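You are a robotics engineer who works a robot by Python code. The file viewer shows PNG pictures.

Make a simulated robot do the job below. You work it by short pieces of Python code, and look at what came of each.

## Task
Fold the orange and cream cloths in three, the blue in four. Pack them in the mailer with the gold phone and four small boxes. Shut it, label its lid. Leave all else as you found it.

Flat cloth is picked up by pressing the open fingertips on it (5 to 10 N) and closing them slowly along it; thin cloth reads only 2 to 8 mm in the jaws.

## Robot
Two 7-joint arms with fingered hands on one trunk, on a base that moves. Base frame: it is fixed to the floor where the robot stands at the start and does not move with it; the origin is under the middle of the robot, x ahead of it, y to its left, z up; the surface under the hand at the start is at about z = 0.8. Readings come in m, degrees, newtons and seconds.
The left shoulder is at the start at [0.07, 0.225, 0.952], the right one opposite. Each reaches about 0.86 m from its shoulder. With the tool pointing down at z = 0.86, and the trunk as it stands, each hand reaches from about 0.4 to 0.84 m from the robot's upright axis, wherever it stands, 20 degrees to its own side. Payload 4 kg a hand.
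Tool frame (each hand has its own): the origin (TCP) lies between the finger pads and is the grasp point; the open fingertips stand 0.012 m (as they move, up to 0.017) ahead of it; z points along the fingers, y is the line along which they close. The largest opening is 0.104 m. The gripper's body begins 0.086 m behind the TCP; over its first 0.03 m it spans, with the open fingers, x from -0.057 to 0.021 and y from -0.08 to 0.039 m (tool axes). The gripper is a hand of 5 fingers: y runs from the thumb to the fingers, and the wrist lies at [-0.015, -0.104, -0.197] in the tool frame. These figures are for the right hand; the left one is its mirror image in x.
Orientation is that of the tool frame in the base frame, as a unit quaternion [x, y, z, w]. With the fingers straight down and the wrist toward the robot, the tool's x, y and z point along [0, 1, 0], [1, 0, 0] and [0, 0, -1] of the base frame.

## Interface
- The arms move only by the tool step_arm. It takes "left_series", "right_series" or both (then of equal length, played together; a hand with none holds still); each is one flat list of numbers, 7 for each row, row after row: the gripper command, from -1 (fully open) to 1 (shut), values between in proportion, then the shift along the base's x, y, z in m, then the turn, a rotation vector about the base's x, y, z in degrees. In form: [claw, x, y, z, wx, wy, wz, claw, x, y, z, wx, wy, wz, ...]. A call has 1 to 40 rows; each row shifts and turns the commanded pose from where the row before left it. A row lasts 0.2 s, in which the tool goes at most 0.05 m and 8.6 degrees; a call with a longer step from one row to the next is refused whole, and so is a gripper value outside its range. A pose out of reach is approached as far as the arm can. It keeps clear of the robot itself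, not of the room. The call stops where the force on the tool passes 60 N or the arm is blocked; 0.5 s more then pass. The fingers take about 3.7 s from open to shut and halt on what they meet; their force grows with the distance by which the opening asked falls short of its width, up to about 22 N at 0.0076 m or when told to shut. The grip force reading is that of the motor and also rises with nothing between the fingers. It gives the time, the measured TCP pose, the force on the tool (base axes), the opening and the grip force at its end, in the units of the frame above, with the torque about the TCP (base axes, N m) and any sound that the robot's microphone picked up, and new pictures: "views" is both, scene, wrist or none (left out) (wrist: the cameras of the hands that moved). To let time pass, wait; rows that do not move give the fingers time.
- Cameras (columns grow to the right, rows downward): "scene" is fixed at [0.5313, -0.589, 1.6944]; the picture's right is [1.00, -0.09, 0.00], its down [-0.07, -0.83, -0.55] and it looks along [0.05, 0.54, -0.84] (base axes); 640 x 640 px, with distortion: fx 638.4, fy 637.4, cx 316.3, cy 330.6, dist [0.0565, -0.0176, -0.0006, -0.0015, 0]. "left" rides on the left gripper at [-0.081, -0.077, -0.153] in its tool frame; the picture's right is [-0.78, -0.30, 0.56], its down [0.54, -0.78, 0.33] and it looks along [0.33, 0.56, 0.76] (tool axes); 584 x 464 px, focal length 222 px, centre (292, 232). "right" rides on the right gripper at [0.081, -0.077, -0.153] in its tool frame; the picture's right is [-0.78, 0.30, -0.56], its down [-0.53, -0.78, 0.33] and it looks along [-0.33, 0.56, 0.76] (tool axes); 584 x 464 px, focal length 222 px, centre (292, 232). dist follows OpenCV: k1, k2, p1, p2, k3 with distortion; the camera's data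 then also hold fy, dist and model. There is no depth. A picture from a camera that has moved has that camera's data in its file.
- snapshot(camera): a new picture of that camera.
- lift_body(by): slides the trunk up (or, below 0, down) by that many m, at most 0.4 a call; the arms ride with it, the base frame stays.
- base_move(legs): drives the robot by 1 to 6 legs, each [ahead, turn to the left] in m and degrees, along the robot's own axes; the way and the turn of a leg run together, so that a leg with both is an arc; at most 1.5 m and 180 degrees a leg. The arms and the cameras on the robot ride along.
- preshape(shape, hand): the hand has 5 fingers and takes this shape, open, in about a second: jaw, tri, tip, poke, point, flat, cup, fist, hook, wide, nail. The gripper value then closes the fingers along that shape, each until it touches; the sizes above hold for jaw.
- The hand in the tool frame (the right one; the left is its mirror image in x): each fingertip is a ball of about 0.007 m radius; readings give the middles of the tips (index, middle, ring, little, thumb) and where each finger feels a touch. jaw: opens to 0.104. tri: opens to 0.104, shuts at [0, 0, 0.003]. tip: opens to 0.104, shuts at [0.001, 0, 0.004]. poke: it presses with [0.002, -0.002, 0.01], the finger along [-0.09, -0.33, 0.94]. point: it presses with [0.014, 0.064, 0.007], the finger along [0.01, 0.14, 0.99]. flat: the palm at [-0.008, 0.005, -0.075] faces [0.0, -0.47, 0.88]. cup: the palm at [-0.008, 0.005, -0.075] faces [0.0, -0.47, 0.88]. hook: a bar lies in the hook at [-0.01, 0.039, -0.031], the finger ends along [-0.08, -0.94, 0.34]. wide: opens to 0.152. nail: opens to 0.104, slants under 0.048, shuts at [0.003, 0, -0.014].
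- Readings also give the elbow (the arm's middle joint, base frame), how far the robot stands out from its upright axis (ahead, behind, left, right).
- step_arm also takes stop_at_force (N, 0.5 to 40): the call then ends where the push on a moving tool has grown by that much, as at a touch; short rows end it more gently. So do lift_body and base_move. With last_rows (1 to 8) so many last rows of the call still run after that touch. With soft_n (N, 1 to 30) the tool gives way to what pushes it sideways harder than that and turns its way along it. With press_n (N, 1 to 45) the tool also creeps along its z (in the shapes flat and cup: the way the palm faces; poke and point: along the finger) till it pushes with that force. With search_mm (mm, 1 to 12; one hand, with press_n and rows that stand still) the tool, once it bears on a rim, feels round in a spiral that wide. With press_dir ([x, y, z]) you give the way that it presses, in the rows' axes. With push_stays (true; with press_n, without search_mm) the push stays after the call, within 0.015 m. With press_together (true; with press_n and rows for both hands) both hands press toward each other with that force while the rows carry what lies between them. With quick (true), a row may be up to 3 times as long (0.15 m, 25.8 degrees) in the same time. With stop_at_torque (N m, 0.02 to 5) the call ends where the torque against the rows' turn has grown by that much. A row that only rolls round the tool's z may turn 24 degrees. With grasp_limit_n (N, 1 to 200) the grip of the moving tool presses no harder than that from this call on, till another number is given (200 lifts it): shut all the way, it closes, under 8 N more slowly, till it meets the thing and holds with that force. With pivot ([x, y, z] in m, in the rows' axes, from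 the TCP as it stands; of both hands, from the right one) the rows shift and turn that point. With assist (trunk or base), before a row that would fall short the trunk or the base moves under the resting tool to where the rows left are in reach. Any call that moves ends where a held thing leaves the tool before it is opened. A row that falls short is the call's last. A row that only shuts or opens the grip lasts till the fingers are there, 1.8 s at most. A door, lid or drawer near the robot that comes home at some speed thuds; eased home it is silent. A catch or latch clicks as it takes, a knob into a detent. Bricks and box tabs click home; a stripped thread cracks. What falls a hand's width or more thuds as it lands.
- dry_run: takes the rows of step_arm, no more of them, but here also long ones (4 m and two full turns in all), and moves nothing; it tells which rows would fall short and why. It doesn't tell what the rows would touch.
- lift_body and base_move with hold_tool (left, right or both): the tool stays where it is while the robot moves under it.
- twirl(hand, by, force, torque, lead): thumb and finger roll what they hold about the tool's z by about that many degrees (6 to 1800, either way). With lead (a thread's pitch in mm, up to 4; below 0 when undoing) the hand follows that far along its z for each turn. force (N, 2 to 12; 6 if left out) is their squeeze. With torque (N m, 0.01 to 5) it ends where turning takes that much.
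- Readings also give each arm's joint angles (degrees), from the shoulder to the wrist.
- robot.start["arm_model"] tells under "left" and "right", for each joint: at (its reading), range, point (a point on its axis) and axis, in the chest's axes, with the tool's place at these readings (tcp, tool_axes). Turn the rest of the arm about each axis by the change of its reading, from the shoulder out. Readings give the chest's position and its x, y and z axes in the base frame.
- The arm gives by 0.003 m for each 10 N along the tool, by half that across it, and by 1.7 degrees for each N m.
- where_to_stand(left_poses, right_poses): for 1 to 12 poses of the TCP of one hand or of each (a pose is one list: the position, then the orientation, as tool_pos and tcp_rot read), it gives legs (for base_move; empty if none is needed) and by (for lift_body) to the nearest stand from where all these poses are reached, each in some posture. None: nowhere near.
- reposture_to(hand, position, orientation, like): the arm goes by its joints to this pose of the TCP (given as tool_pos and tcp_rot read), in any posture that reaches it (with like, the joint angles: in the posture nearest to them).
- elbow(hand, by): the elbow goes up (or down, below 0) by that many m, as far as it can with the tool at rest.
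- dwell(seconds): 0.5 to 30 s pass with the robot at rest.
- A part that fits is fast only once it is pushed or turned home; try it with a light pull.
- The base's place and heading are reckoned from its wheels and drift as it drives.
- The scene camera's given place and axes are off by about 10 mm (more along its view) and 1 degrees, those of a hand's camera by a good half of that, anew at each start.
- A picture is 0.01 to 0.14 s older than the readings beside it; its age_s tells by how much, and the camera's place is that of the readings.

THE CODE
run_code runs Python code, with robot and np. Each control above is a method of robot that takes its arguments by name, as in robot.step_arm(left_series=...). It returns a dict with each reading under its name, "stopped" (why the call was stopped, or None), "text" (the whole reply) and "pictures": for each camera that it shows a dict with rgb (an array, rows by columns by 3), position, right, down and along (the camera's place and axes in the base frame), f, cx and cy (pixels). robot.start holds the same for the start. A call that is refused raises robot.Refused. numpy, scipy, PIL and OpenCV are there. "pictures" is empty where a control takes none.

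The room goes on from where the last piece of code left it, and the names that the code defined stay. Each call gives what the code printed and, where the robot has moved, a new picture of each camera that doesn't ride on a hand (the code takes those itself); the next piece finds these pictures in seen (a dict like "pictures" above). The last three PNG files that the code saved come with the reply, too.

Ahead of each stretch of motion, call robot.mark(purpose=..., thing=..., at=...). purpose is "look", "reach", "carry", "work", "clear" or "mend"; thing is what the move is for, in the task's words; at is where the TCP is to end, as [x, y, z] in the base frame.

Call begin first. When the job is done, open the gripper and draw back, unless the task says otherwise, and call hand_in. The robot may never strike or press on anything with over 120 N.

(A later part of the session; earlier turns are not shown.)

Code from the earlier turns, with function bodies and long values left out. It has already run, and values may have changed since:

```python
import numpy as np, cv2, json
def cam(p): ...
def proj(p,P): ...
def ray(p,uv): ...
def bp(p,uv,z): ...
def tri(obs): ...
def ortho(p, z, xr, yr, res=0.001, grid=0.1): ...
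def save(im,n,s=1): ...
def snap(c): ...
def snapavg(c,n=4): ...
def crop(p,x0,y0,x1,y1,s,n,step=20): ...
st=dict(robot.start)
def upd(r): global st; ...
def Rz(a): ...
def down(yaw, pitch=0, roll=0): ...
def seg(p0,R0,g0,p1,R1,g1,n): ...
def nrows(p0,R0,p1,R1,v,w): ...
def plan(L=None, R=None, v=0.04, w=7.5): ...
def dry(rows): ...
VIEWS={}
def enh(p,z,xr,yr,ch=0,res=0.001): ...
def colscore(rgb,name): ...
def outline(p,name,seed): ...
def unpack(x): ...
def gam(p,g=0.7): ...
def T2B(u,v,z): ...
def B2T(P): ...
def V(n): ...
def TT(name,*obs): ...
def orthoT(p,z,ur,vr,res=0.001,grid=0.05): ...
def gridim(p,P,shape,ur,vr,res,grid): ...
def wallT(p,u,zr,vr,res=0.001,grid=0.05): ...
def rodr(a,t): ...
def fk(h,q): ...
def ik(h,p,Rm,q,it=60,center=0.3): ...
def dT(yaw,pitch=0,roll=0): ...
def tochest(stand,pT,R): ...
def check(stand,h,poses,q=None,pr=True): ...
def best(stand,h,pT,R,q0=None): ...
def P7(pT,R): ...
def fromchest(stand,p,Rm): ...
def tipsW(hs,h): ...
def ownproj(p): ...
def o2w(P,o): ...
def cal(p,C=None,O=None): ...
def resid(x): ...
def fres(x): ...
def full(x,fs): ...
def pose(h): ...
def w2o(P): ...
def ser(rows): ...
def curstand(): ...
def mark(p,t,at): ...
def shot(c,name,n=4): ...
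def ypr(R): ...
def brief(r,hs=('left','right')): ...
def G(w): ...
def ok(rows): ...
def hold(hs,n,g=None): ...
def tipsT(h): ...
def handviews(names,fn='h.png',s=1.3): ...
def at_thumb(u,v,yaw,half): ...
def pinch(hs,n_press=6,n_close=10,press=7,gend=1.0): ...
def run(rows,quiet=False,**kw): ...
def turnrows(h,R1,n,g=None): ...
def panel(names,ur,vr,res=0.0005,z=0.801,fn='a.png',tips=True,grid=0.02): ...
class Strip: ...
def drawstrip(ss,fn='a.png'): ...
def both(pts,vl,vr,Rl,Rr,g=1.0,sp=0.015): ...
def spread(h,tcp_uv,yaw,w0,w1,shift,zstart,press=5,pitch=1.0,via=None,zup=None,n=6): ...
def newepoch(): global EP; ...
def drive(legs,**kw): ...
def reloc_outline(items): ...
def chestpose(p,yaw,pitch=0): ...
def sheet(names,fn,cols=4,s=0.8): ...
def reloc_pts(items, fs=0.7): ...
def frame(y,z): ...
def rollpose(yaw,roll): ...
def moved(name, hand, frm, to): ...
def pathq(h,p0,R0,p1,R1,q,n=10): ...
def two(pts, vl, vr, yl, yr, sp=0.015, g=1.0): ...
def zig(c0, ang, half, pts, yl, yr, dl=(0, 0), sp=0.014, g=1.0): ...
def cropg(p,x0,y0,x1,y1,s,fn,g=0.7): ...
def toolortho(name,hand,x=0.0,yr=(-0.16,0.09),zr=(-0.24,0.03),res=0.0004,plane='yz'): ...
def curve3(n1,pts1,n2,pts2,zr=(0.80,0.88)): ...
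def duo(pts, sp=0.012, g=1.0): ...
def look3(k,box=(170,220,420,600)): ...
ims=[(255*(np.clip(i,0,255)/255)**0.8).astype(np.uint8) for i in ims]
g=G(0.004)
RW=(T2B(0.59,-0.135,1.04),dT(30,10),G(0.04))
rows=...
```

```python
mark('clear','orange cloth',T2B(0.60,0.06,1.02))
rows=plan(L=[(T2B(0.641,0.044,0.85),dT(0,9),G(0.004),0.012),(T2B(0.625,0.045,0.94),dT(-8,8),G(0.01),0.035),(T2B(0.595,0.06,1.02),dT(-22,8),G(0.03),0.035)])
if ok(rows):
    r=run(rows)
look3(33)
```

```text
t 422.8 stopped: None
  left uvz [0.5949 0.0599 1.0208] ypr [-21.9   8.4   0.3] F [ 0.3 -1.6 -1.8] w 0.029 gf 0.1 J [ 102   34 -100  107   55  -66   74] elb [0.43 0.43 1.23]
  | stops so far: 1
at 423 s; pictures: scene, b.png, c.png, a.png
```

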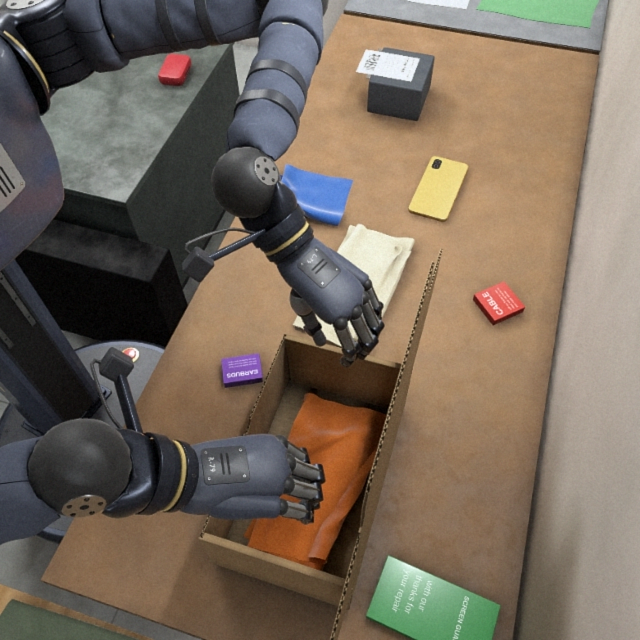

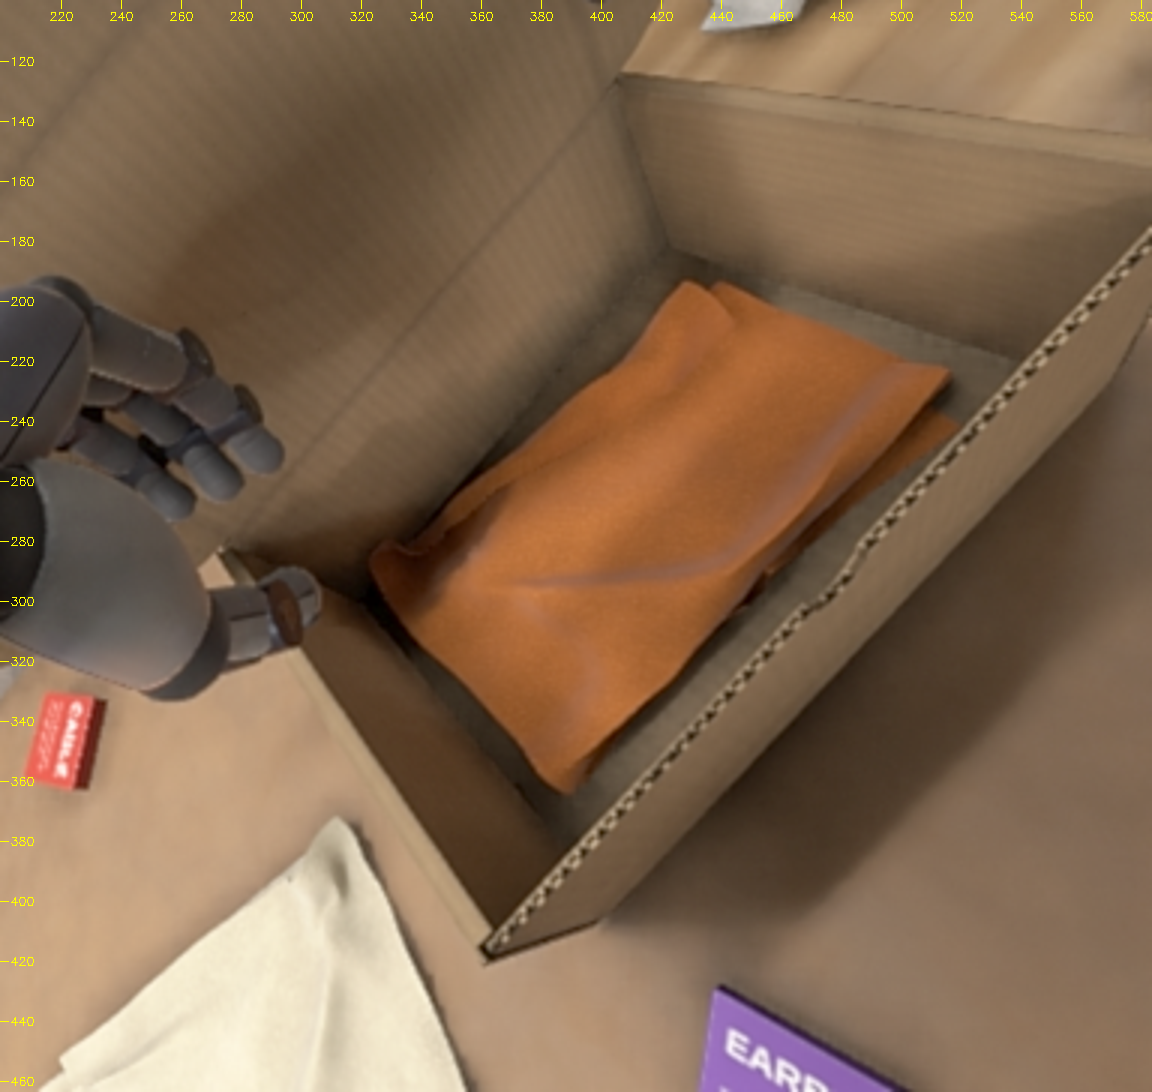

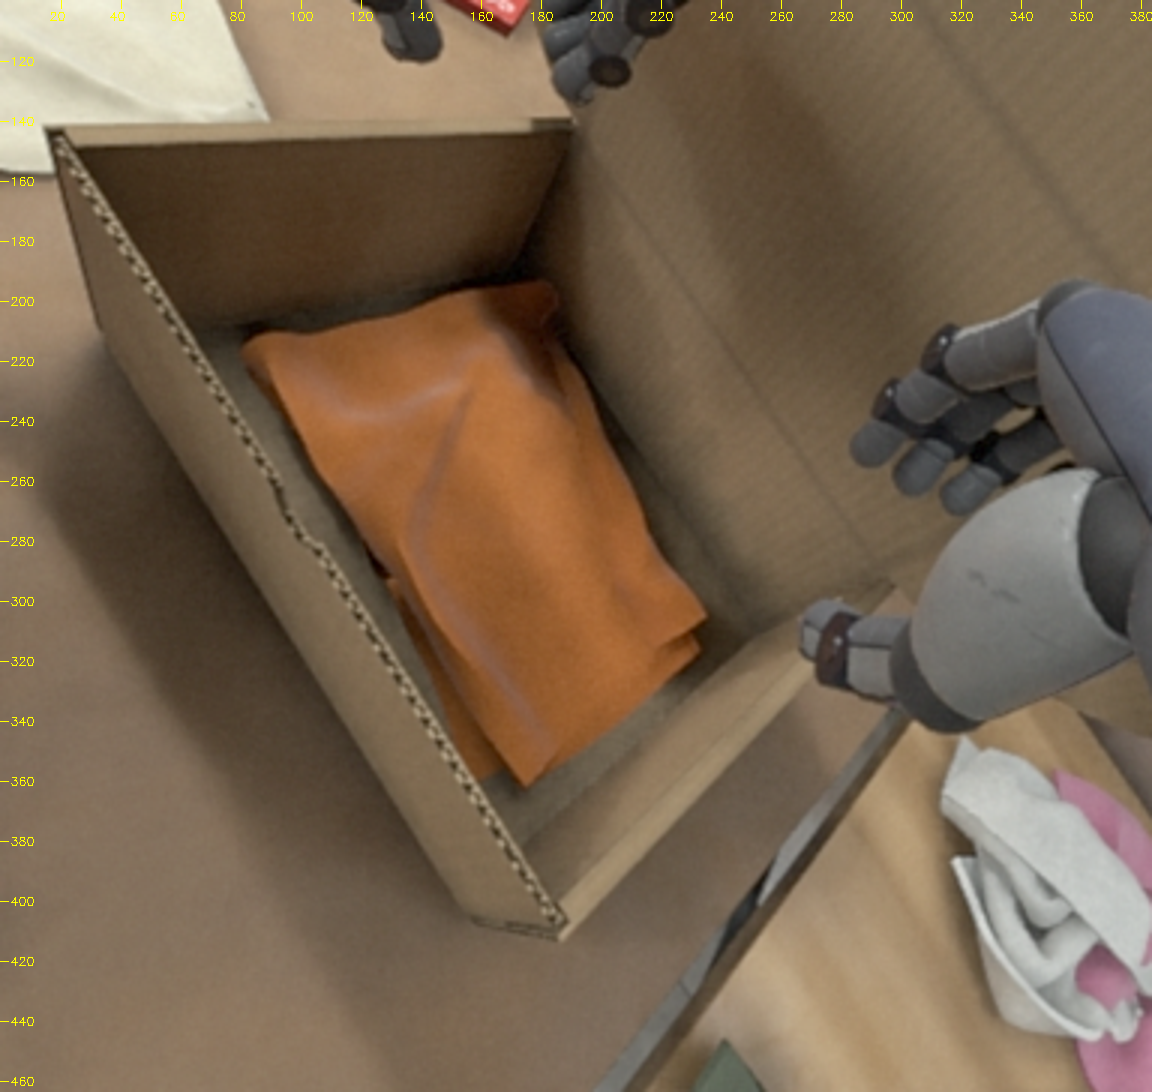

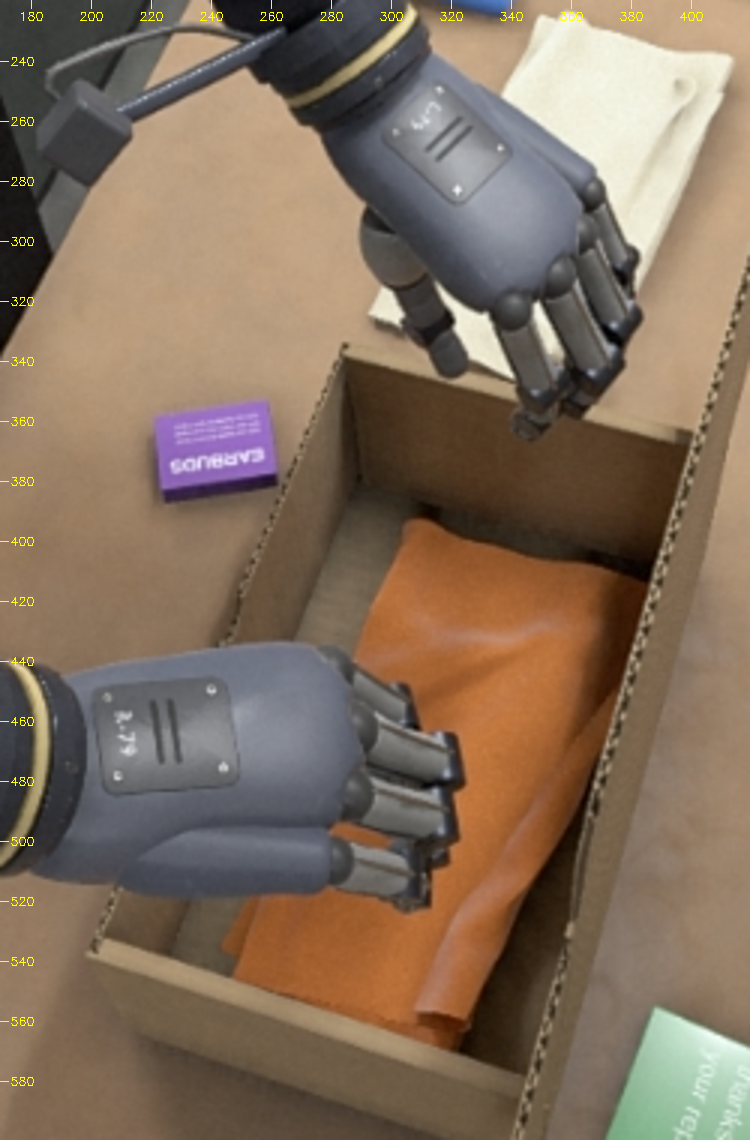

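```python
ims=[orthoT(V(n),0.806,(0.45,0.67),(0.15,0.49),0.0004,0.05) for n in ('s27','r26')]
ims=[np.clip((i.astype(float)-110)*1.9,0,255).astype(np.uint8) for i in ims]
save(np.vstack(ims),'a.png',1.0)
print(curstand())
rows=plan(L=[(T2B(0.58,0.30,1.03),dT(-28,0),G(0.032)),(T2B(0.612,0.40,0.90),dT(-30,-2),None),(T2B(0.612,0.40,0.815),dT(-30,-2),None)],
          R=[(T2B(0.57,0.12,1.03),dT(22,0),G(0.032)),(T2B(0.598,0.245,0.90),dT(20,-2),None),(T2B(0.598,0.245,0.815),dT(20,-2),None)])
print(len(rows['left']),ok(rows))
S=curstand()
```

```text
(np.float64(-0.00014721228567506767), np.float64(0.11786765355559634), np.float64(-12.17192150912305), np.float64(1.1733))
right hand would fall short: row 15 (row 15: the arm would meet the robot's body; short by 0.009 m and 0.0 degrees; the last pose is in reach with the trunk moved by -0.05 m; with assist the robot looks for a place from which the rows are in reach)
left fingertips at the last pose, as now bent (base frame): [[0.728, 0.114, 0.81], [0.742, 0.125, 0.81], [0.756, 0.135, 0.813], [0.769, 0.142, 0.826], [0.705, 0.153, 0.813]]
right fingertips at the last pose, as now bent (base frame): [[0.677, 0.001, 0.81], [0.676, -0.016, 0.81], [0.677, -0.032, 0.814], [0.678, -0.048, 0.826], [0.622, -0.003, 0.813]]
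15 False
at 423 s; pictures: scene, a.png
```

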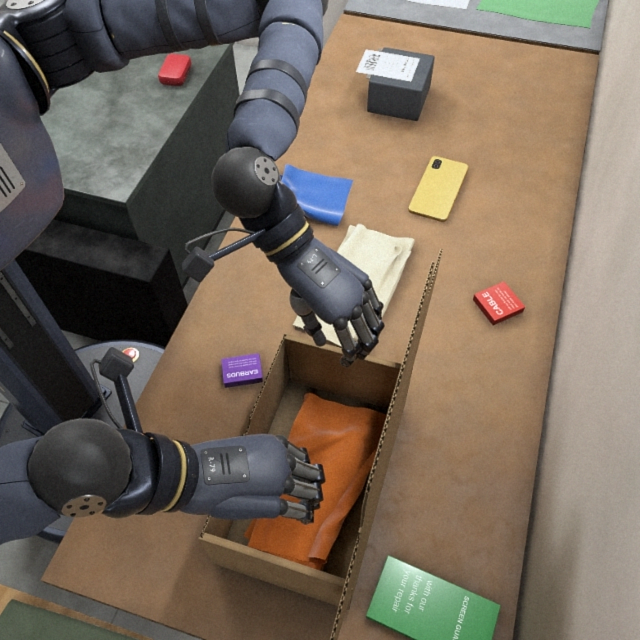

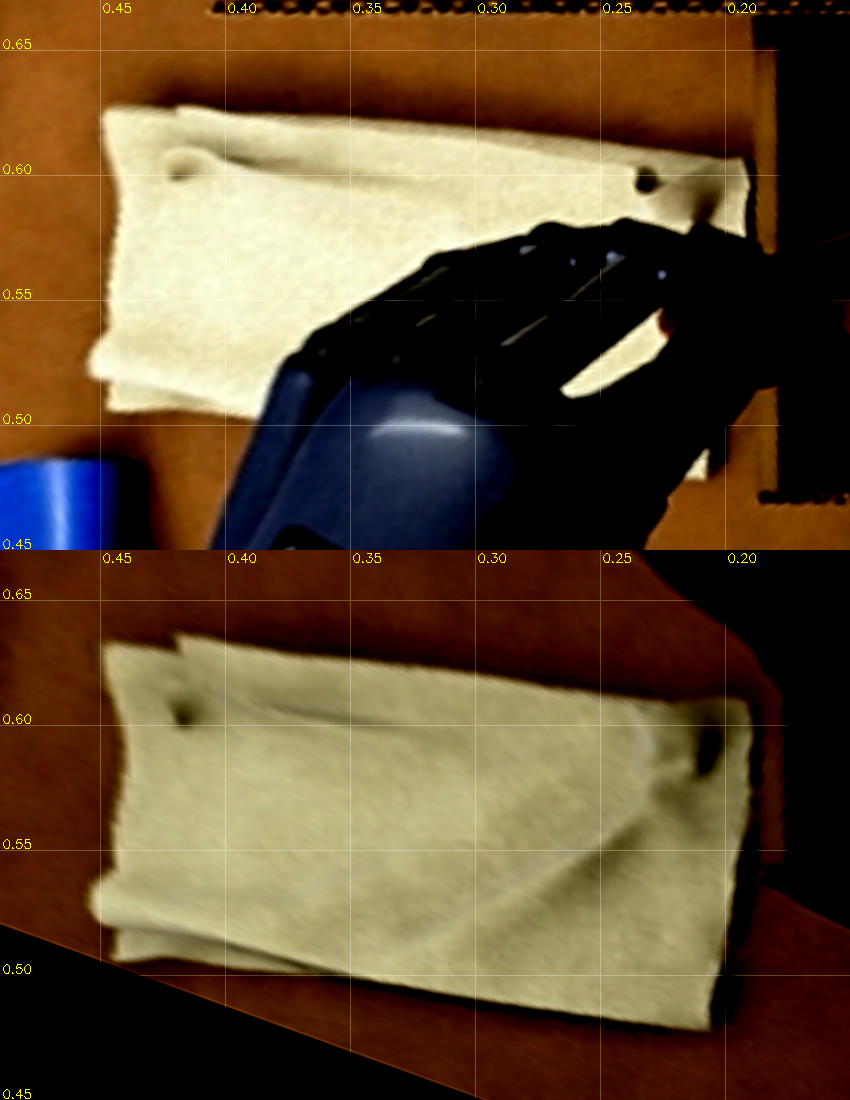

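```python
S=list(curstand());S[3]=1.10
qL=np.radians(st['left_joints']) if 'left_joints' in st else None
print([k for k in st.keys()])
```

```text
['stopped', 'text', 'clock', 'left_tool_pos', 'left_tcp_rot', 'left_ft_force', 'left_torque', 'left_gripper_width', 'left_grip_force', 'left_shape', 'left_fingertips', 'left_joint angles', 'left_elbow', 'right_tool_pos', 'right_tcp_rot', 'right_ft_force', 'right_torque', 'right_gripper_width', 'right_grip_force', 'right_shape', 'right_fingertips', 'right_joint angles', 'right_elbow', 'trunk travel left (down, up)', 'robot x, y, heading', 'stands out', 'chest position', 'chest axes', 'pictures', 'arm_model', "left joints allow a turn about the tool's z of", "right joints allow a turn about the tool's z of", 'left_mean force', 'right_mean force', 'stopped in row 2 (left hand)', 'stopped in row 1 (left hand)', 'right_touch', 'stops so far', 'stopped in leg 1', 'left_touch']
at 423 s; pictures: none, as the robot has not moved
```

```python
def qn(h): return np.radians(st[h+'_joint angles'])
S=list(curstand());S[3]=1.10
check(S,'right',[((0.57,0.12,0.97),dT(22,0)),((0.598,0.245,0.90),dT(20,-2)),((0.598,0.245,0.812),dT(20,-2)),((0.56,0.245,1.05),dT(25,0)),((0.53,-0.108,1.05),dT(25,0)),((0.62,-0.108,0.83),dT(28,3))],qn('right'))
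check(S,'left',[((0.58,0.30,0.97),dT(-28,0)),((0.612,0.40,0.90),dT(-30,-2)),((0.612,0.40,0.812),dT(-30,-2)),((0.56,0.40,1.05),dT(-25,0)),((0.53,0.048,1.05),dT(-25,0)),((0.62,0.048,0.83),dT(-28,3))],qn('left'))
print(st['trunk travel left (down, up)'])
```

```text
right [0.57 0.12 0.97] m 30 j2 q [ 98.   7. -88.  85.  71. -67.  49.] elb [ 0.34 -0.21  1.15] wr [0.48 0.07 1.17] wr_c [0.48 0.05 0.07]
right [0.598 0.245 0.9  ] m 5 j2 q [ 90. -18. -90.  56.  66. -64.  48.] elb [ 0.35 -0.07  1.1 ] wr [0.51 0.2  1.1 ] wr_c [0.48 0.19 0.  ]
right [0.598 0.245 0.812] m 5 j2 q [ 79. -18. -91.  54.  55. -60.  48.] elb [ 0.34 -0.06  1.04] wr [0.51 0.2  1.01] wr_c [ 0.48  0.19 -0.09]
right [0.56  0.245 1.05 ] m 10 j2 q [107. -13. -85.  64.  80. -71.  45.] elb [ 0.34 -0.09  1.2 ] wr [0.47 0.19 1.25] wr_c [0.45 0.17 0.15]
right [ 0.53  -0.108  1.05 ] m 45 j6 q [104.  42. -83.  98.  89. -70.  22.] elb [ 0.22 -0.37  1.16] wr [ 0.44 -0.17  1.25] wr_c [ 0.49 -0.18  0.15]
right [ 0.62  -0.108  0.83 ] m 56 j2 q [ 80.  33. -88.  80.  76. -46.  10.] elb [ 0.26 -0.34  1.05] wr [ 0.53 -0.18  1.02] wr_c [ 0.58 -0.18 -0.08]
left [0.58 0.3  0.97] m 31 j4 q [104.  72. -94. 113.  81. -64.  29.] elb [0.3  0.6  1.13] wr [0.49 0.36 1.17] wr_c [0.43 0.34 0.07]
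left [0.612 0.4   0.9  ] m 44 j4 q [ 91.  79. -91. 100.  88. -55.   5.] elb [0.27 0.62 1.1 ] wr [0.54 0.46 1.1 ] wr_c [0.45 0.45 0.  ]
left [0.612 0.4   0.812] m 46 j4 q [ 78.  77. -91.  98.  82. -43.   5.] elb [0.27 0.61 1.08] wr [0.54 0.46 1.01] wr_c [ 0.45  0.45 -0.09]
left [0.56 0.4  1.05] m 36 j4 q [100.  82. -74. 108.  91. -78.  15.] elb [0.25 0.63 1.12] wr [0.47 0.46 1.25] wr_c [0.39 0.43 0.15]
left [0.53  0.048 1.05 ] m 35 j6 q [110.  31. -88. 106.  77. -80.  65.] elb [0.42 0.41 1.2 ] wr [0.44 0.11 1.25] wr_c [0.43 0.08 0.15]
left [0.62  0.048 0.83 ] m 50 j4 q [ 84.  30. -96.  94.  50. -58.  61.] elb [0.43 0.41 1.07] wr [0.53 0.12 1.02] wr_c [ 0.51  0.11 -0.08]
[-0.669, 0.271]
at 423 s; pictures: none, as the robot has not moved
```

```python
mark('reach','cream cloth',T2B(0.605,0.32,0.815))
rows=plan(L=[(T2B(0.585,0.30,1.015),dT(-28,2),G(0.032)),(T2B(0.600,0.392,0.985),dT(-30,-2),None)],
          R=[(T2B(0.575,0.12,1.02),dT(24,2),G(0.032)),(T2B(0.587,0.236,0.985),dT(21,-2),None)])
if ok(rows):
    r=run(rows)
    r=upd(robot.lift_body(by=-0.08));brief(r)
    look3(34,(250,150,480,420))
    ims=[orthoT(V(n),0.806,(0.45,0.67),(0.15,0.49),0.0004,0.05) for n in ('l34','r34')]
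    ims=[np.clip((i.astype(float)-70)*1.5,0,255).astype(np.uint8) for i in ims]
    save(np.vstack(ims),'a.png',1.0)
```

```text
t 425.6 stopped: None
  left uvz [0.5999 0.3919 0.9851] ypr [-30.1  -2.3  -0.3] F [ 0.2 -0.7 -1.1] w 0.0314 gf 0.0 J [ 103   79 -103  103   89  -55    7] elb [0.26 0.62 1.19]
  right uvz [0.5871 0.2354 0.9843] ypr [21.1 -2.2 -0.4] F [-1.   0.3  0. ] w 0.0336 gf 0.0 J [ 92 -15 -90  62  66 -66  49] elb [ 0.35 -0.08  1.18]
  | stops so far: 1
t 427.2 stopped: None
  left uvz [0.6    0.3925 0.9063] ypr [-29.9  -2.3  -0.2] F [-0.5 -0.3 -1. ] w 0.0314 gf 0.1 J [ 101   79 -101  103   88  -55    7] elb [0.26 0.62 1.11]
  right uvz [0.5873 0.2353 0.9058] ypr [21.1 -2.  -0.3] F [-0.6  0.2  0.2] w 0.0336 gf 0.0 J [ 92 -14 -90  62  66 -66  49] elb [ 0.35 -0.08  1.11]
  | stops so far: 1
at 427 s; pictures: scene, b.png, c.png, a.png
```

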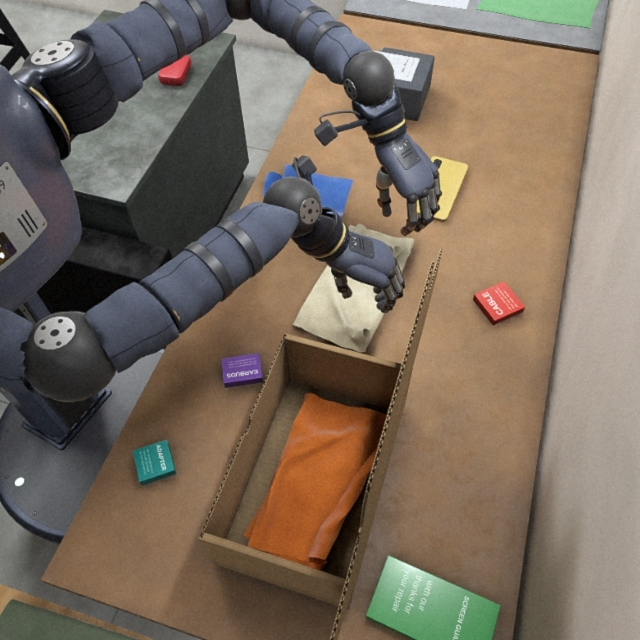

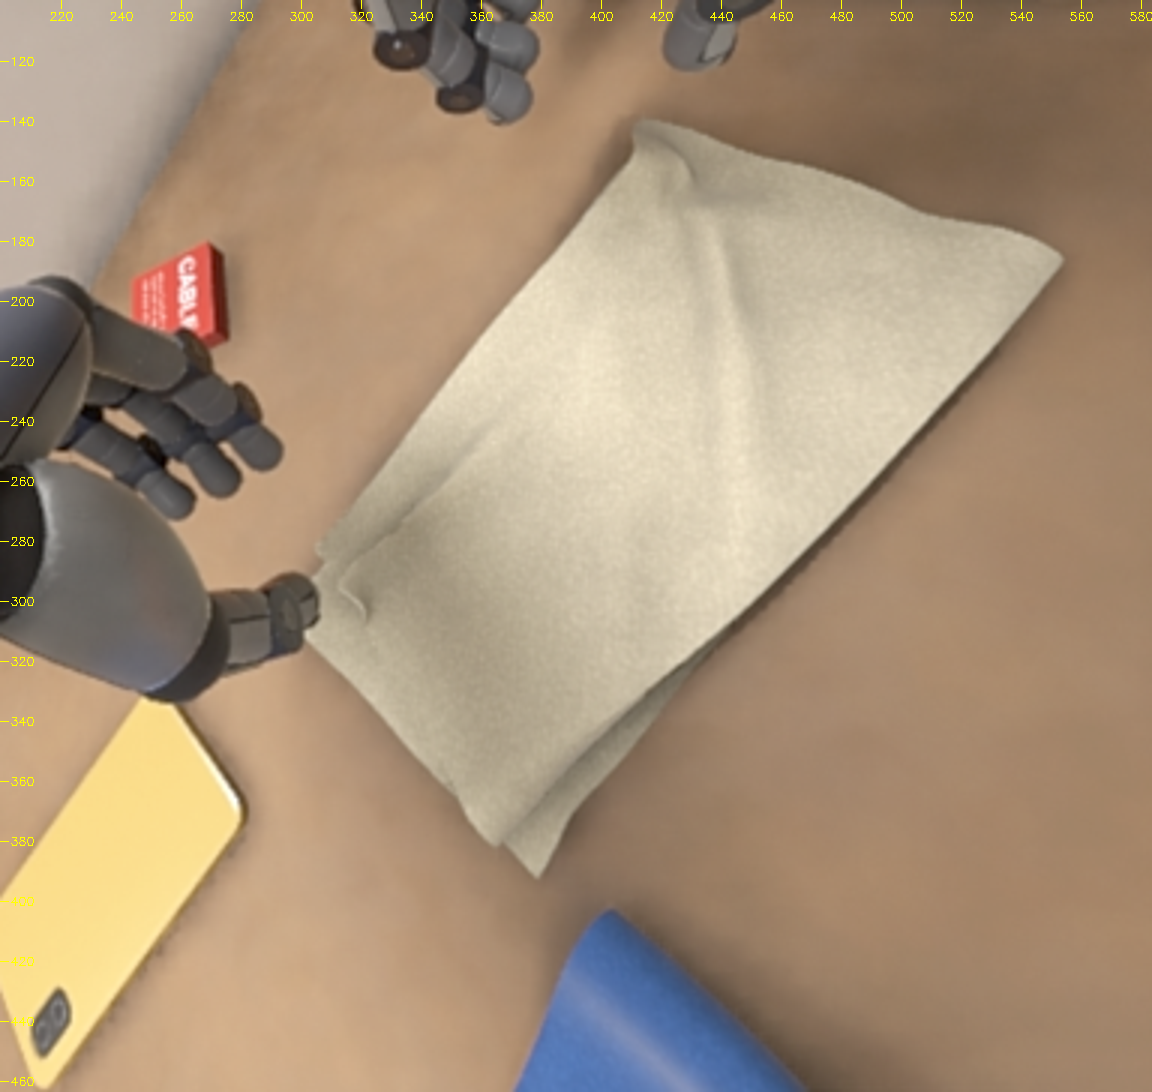

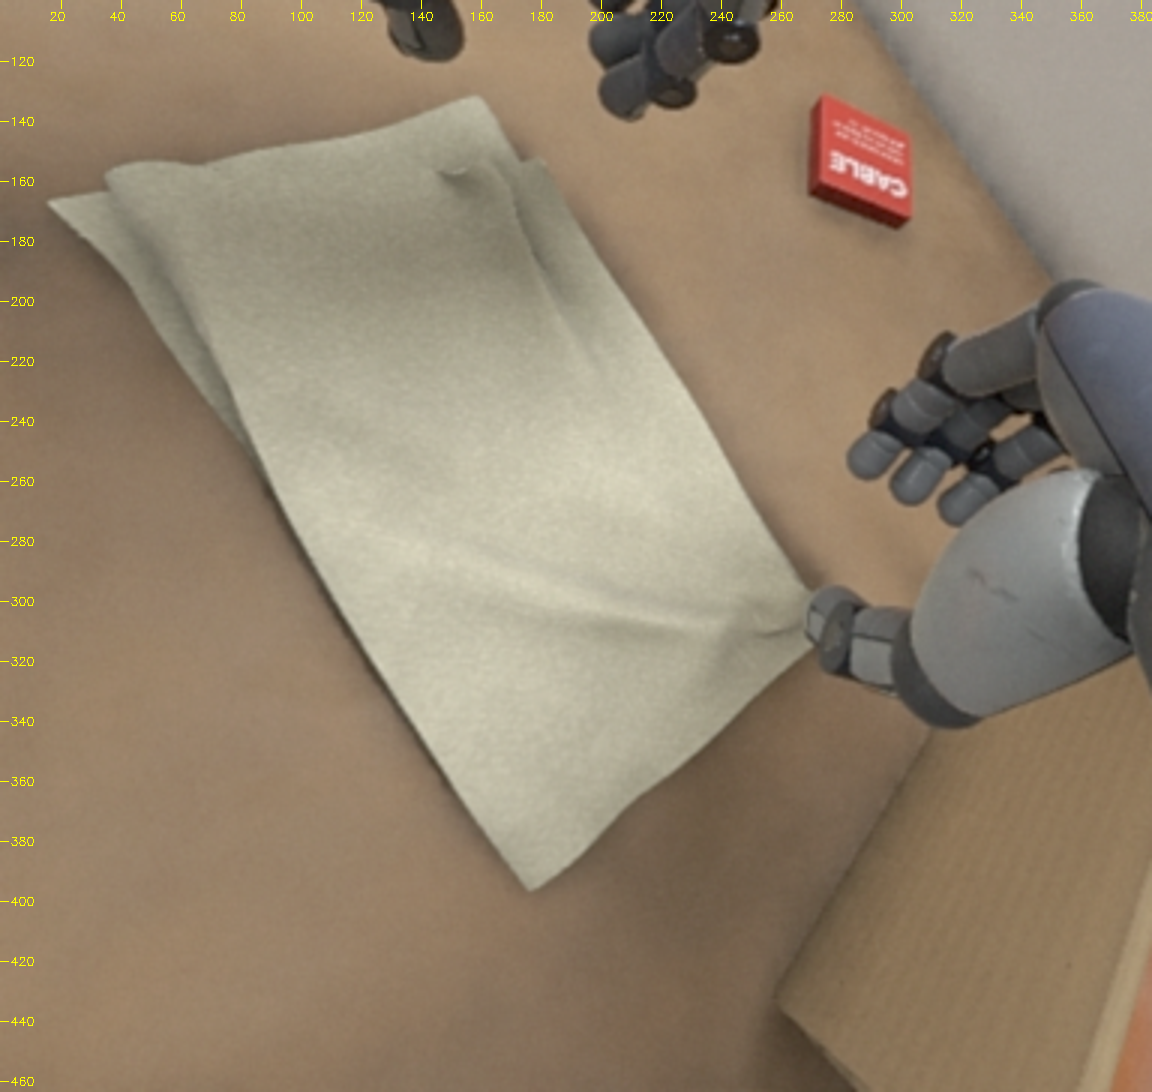

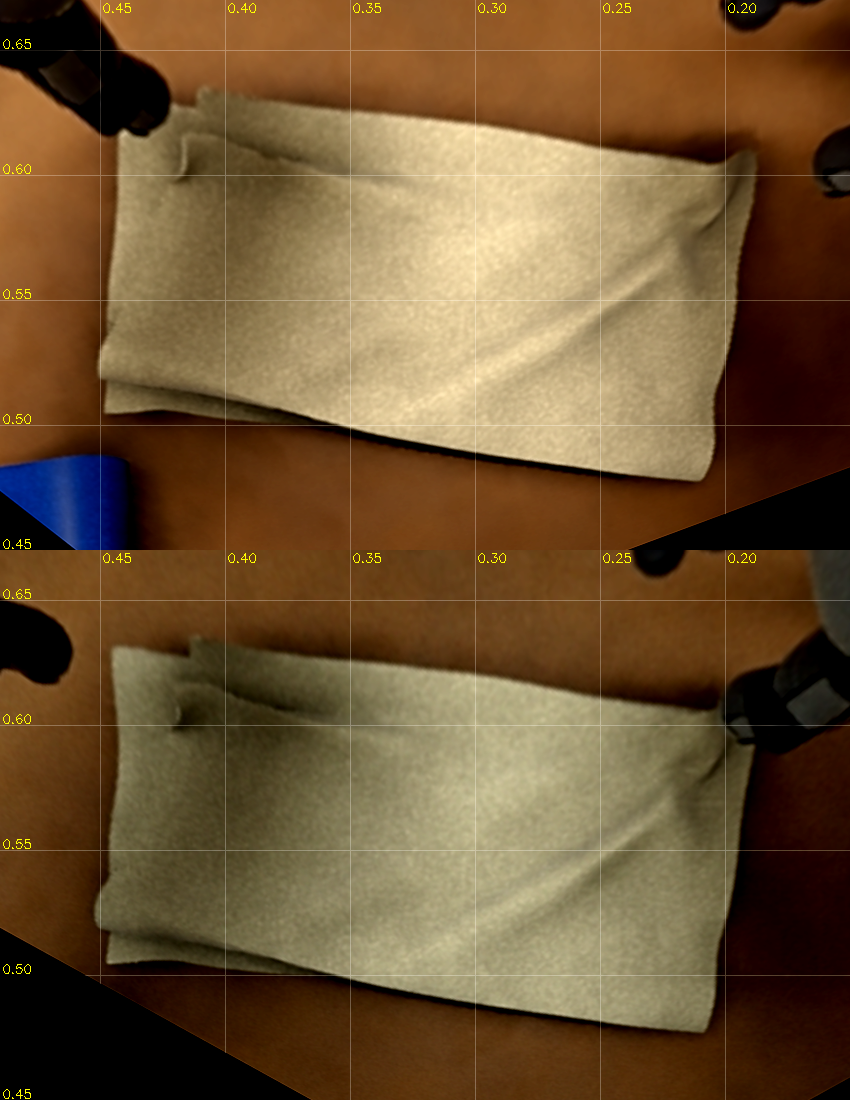

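```python
def ydir(yaw): return np.array([np.cos(np.radians(yaw)),np.sin(np.radians(yaw))])
yl,yr=-32.3,17.7
thL=np.array([0.6026,0.4024]);thR=np.array([0.5818,0.2408])
pL=thL+0.024*ydir(yl);pR=thR+0.0245*ydir(yr)
rows=plan(L=[(T2B(*pL,0.85),dT(yl,-2),None,0.03),(T2B(*pL,0.819),dT(yl,-2),None,0.016)],R=[(T2B(*pR,0.85),dT(yr,-2),None,0.03),(T2B(*pR,0.819),dT(yr,-2),None,0.016)])
rows2=plan(L=[(T2B(*pL,0.805),dT(yl,-2),None)],R=[(T2B(*pR,0.805),dT(yr,-2),None)])
if ok(rows) and ok(rows2):
    r=run(rows)
    r=run(hold(['left','right'],4),press_n=8)
    print(tipsT('left'),tipsT('right'))
    look3(35,(250,150,480,420))
```

```text
t 428.7 stopped: None
  left uvz [0.6232 0.3897 0.8171] ypr [-32.3  -1.7   0.2] F [0.1 0.6 0.5] w 0.0314 gf 0.1 J [  95   74 -109   96   88  -40    3] elb [0.29 0.6  1.1 ]
  right uvz [0.6054 0.2488 0.8181] ypr [17.8 -2.3  0.1] F [0.  1.4 0.8] w 0.0336 gf 0.1 J [ 82 -20 -93  50  59 -60  49] elb [ 0.34 -0.05  1.05]
  | stops so far: 1
t 430.0 stopped: None
  left uvz [0.6233 0.3894 0.8129] ypr [-32.2  -1.7   0.1] F [0.5 0.  7.5] w 0.0326 gf 0.0 J [  94   74 -109   96   88  -40    2] elb [0.29 0.6  1.09]
  right uvz [0.6047 0.2488 0.8128] ypr [17.8 -1.9  0.1] F [0.7 0.9 8.3] w 0.0315 gf 0.0 J [ 81 -20 -93  50  58 -59  49] elb [ 0.34 -0.05  1.04]
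  | left_mean force: [-0.07, 0.24, 5.14]
  | left_touch: [[-0.0106, 0.0234, 0.012], -, -, -, -]
  | right_mean force: [0.95, 0.9, 4.1]
  | right_touch: [[0.0103, 0.0243, 0.0119], -, -, -, -]
  | stops so far: 1
[[0.6392 0.3722 0.8083]
 [0.6486 0.3871 0.8081]
 [0.657  0.4011 0.811 ]
 [0.6676 0.412  0.8233]
 [0.6034 0.4026 0.8115]] [[0.6241 0.2623 0.8076]
 [0.6303 0.2445 0.8078]
 [0.6365 0.231  0.8122]
 [0.6426 0.2167 0.8233]
 [0.5827 0.2414 0.81  ]]
at 430 s; pictures: scene, b.png, c.png, a.png
```

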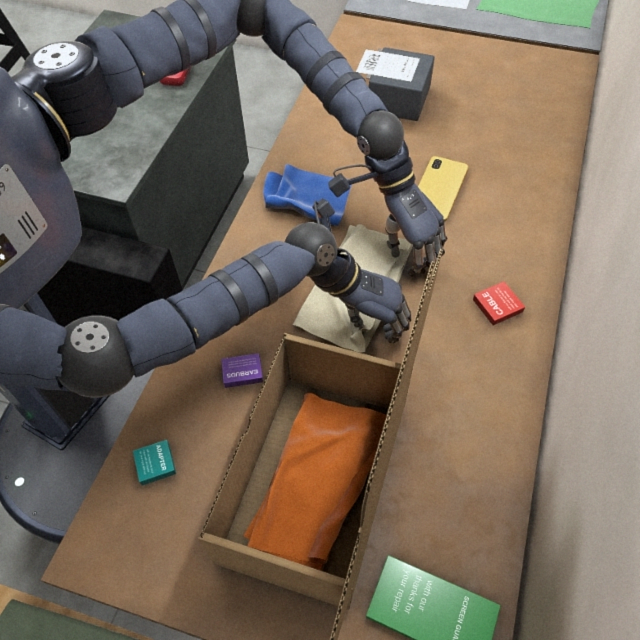

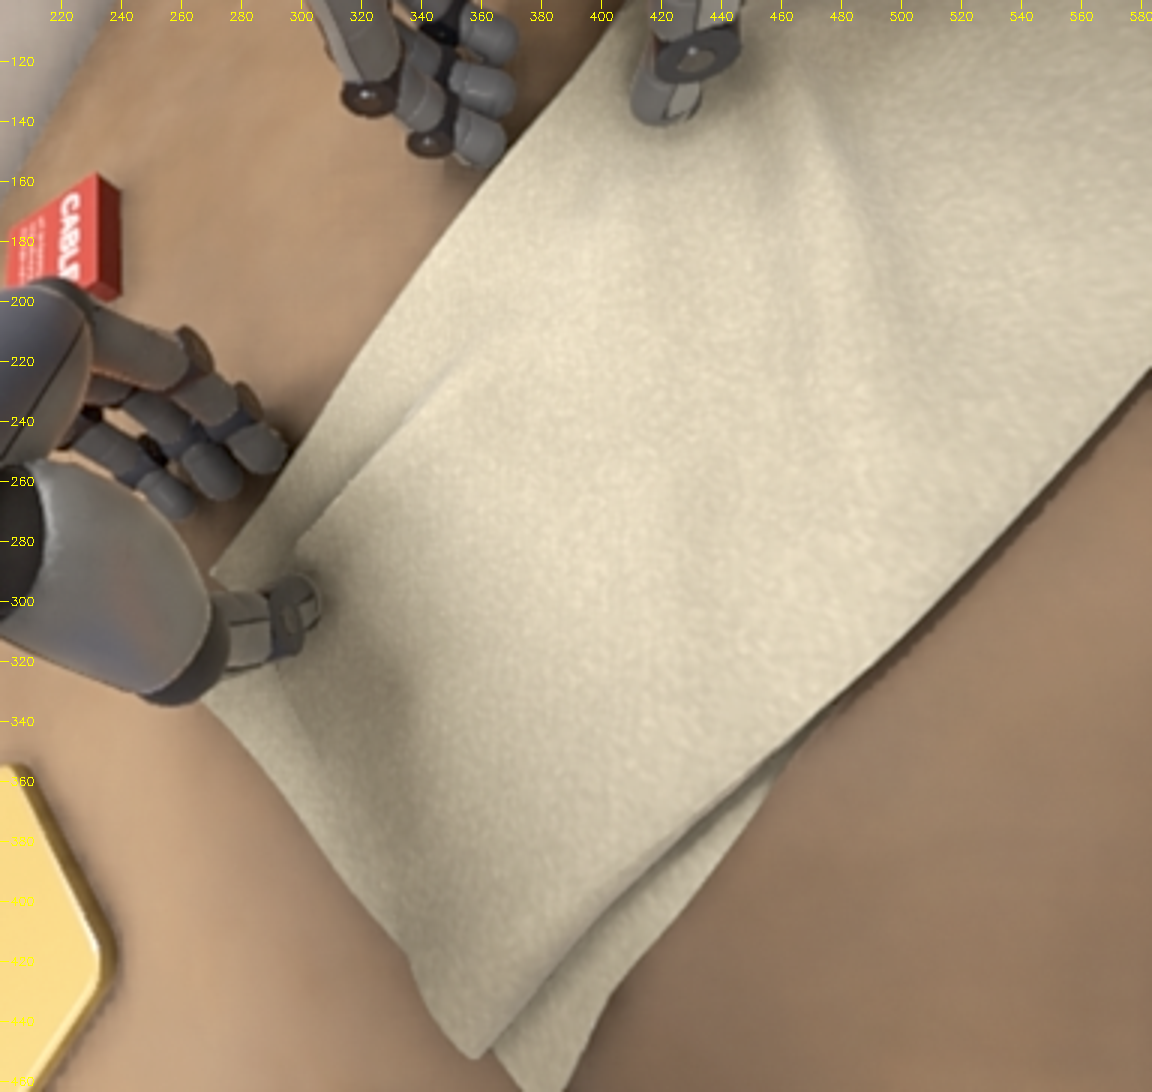

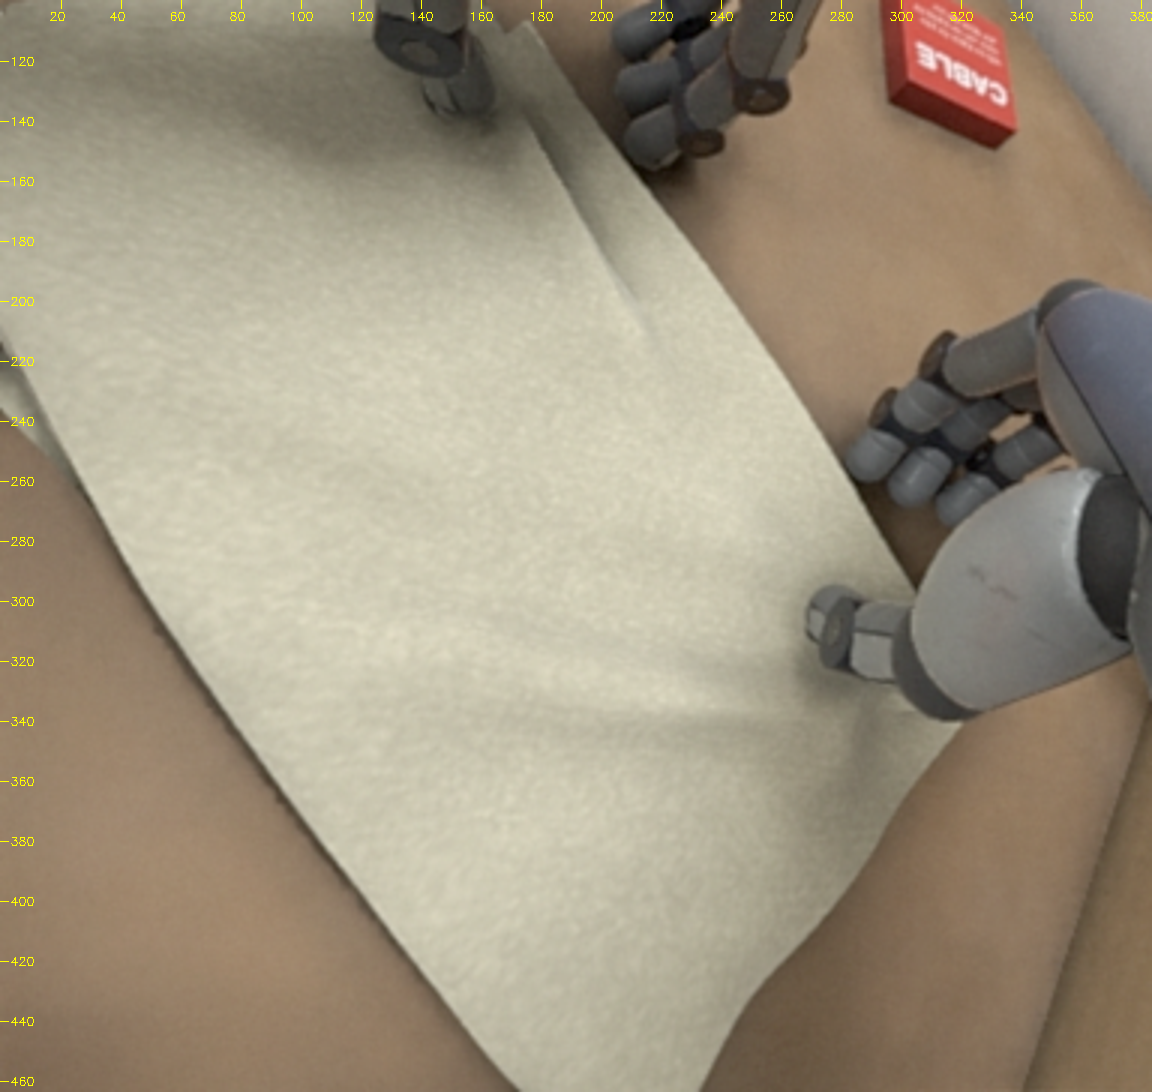

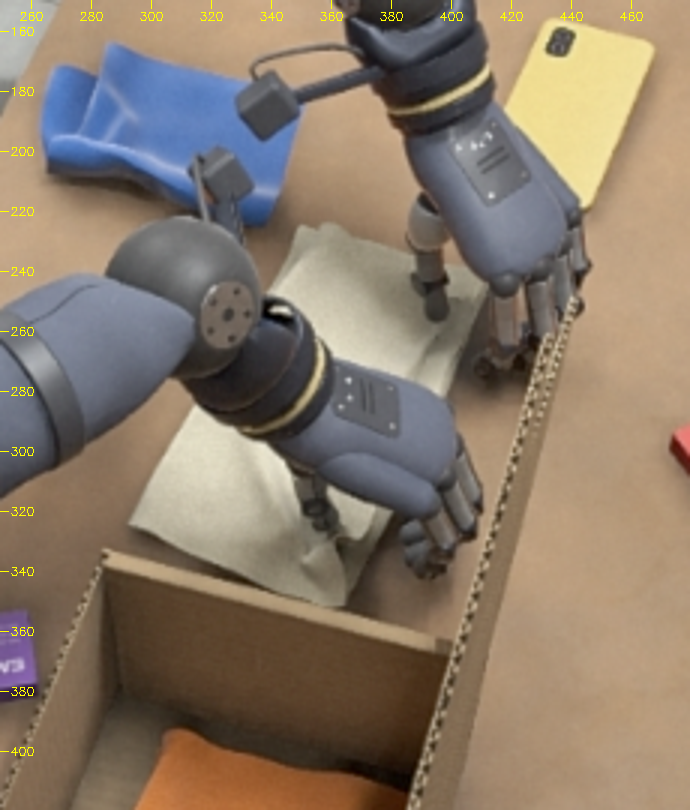

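```python
mark('work','cream cloth',T2B(0.60,0.32,0.812))
zl=B2T(pose('left')[0])[2];zr=B2T(pose('right')[0])[2]
rows=plan(L=[(T2B(*pL,zl-0.0012),dT(yl,1),None)],R=[(T2B(*pR,zr-0.0008),dT(yr,0.3),None)])
for h in rows: rows[h]+=hold([h],2)[h]
r=run(rows,press_n=9)
rows={}
for h,y in (('left',yl),('right',yr)):
    d=T2B(*(-0.0155/6*ydir(y)),0)
    rows[h]=[[1.0,d[0],d[1],0,0,0,0] for i in range(6)]+[[1.0,0,0,0,0,0,0]]*2
r=run(rows,press_n=9)
print(tipsT('left'),tipsT('right'))
look3(36,(250,150,480,420))
```

```text
t 431.0 stopped: None
  left uvz [0.6224 0.3893 0.8137] ypr [-32.2   0.8   0.3] F [ 0.4 -0.4  9.7] w 0.0314 gf 0.0 J [  93   75 -108   97   87  -37    3] elb [0.28 0.61 1.09]
  right uvz [0.6042 0.248  0.813 ] ypr [17.4  0.1  0.3] F [-0.3  0.6  7.7] w 0.0336 gf 0.1 J [ 81 -19 -94  53  55 -58  53] elb [ 0.34 -0.06  1.04]
  | left_mean force: [0.04, -0.47, 8.91]
  | right_mean force: [0.0, 0.86, 8.38]
  | stops so far: 1
t 433.1 stopped: None
  left uvz [0.6096 0.3956 0.8145] ypr [-32.2   1.2   0.1] F [-0.3 -3.7 10.5] w 0.0 gf 21.6 J [  93   78 -108  100   86  -36    3] elb [0.27 0.62 1.09]
  right uvz [0.5891 0.2452 0.8137] ypr [17.5  0.5  0.5] F [0.3 6.1 7.6] w 0.0 gf 22.2 J [ 81 -16 -94  60  53 -60  57] elb [ 0.35 -0.07  1.04]
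  | left_mean force: [-0.07, -4.24, 9.73]
  | right_mean force: [3.22, 3.89, 8.59]
  | stops so far: 1
[[0.6116 0.3864 0.8095]
 [0.6179 0.4019 0.8104]
 [0.623  0.4191 0.8137]
 [0.6334 0.431  0.8265]
 [0.6012 0.399  0.8103]] [[0.5928 0.2512 0.8084]
 [0.5954 0.2336 0.8091]
 [0.5959 0.2196 0.8137]
 [0.603  0.2049 0.8253]
 [0.5814 0.2437 0.8106]]
at 434 s; pictures: scene, b.png, c.png, a.png
```

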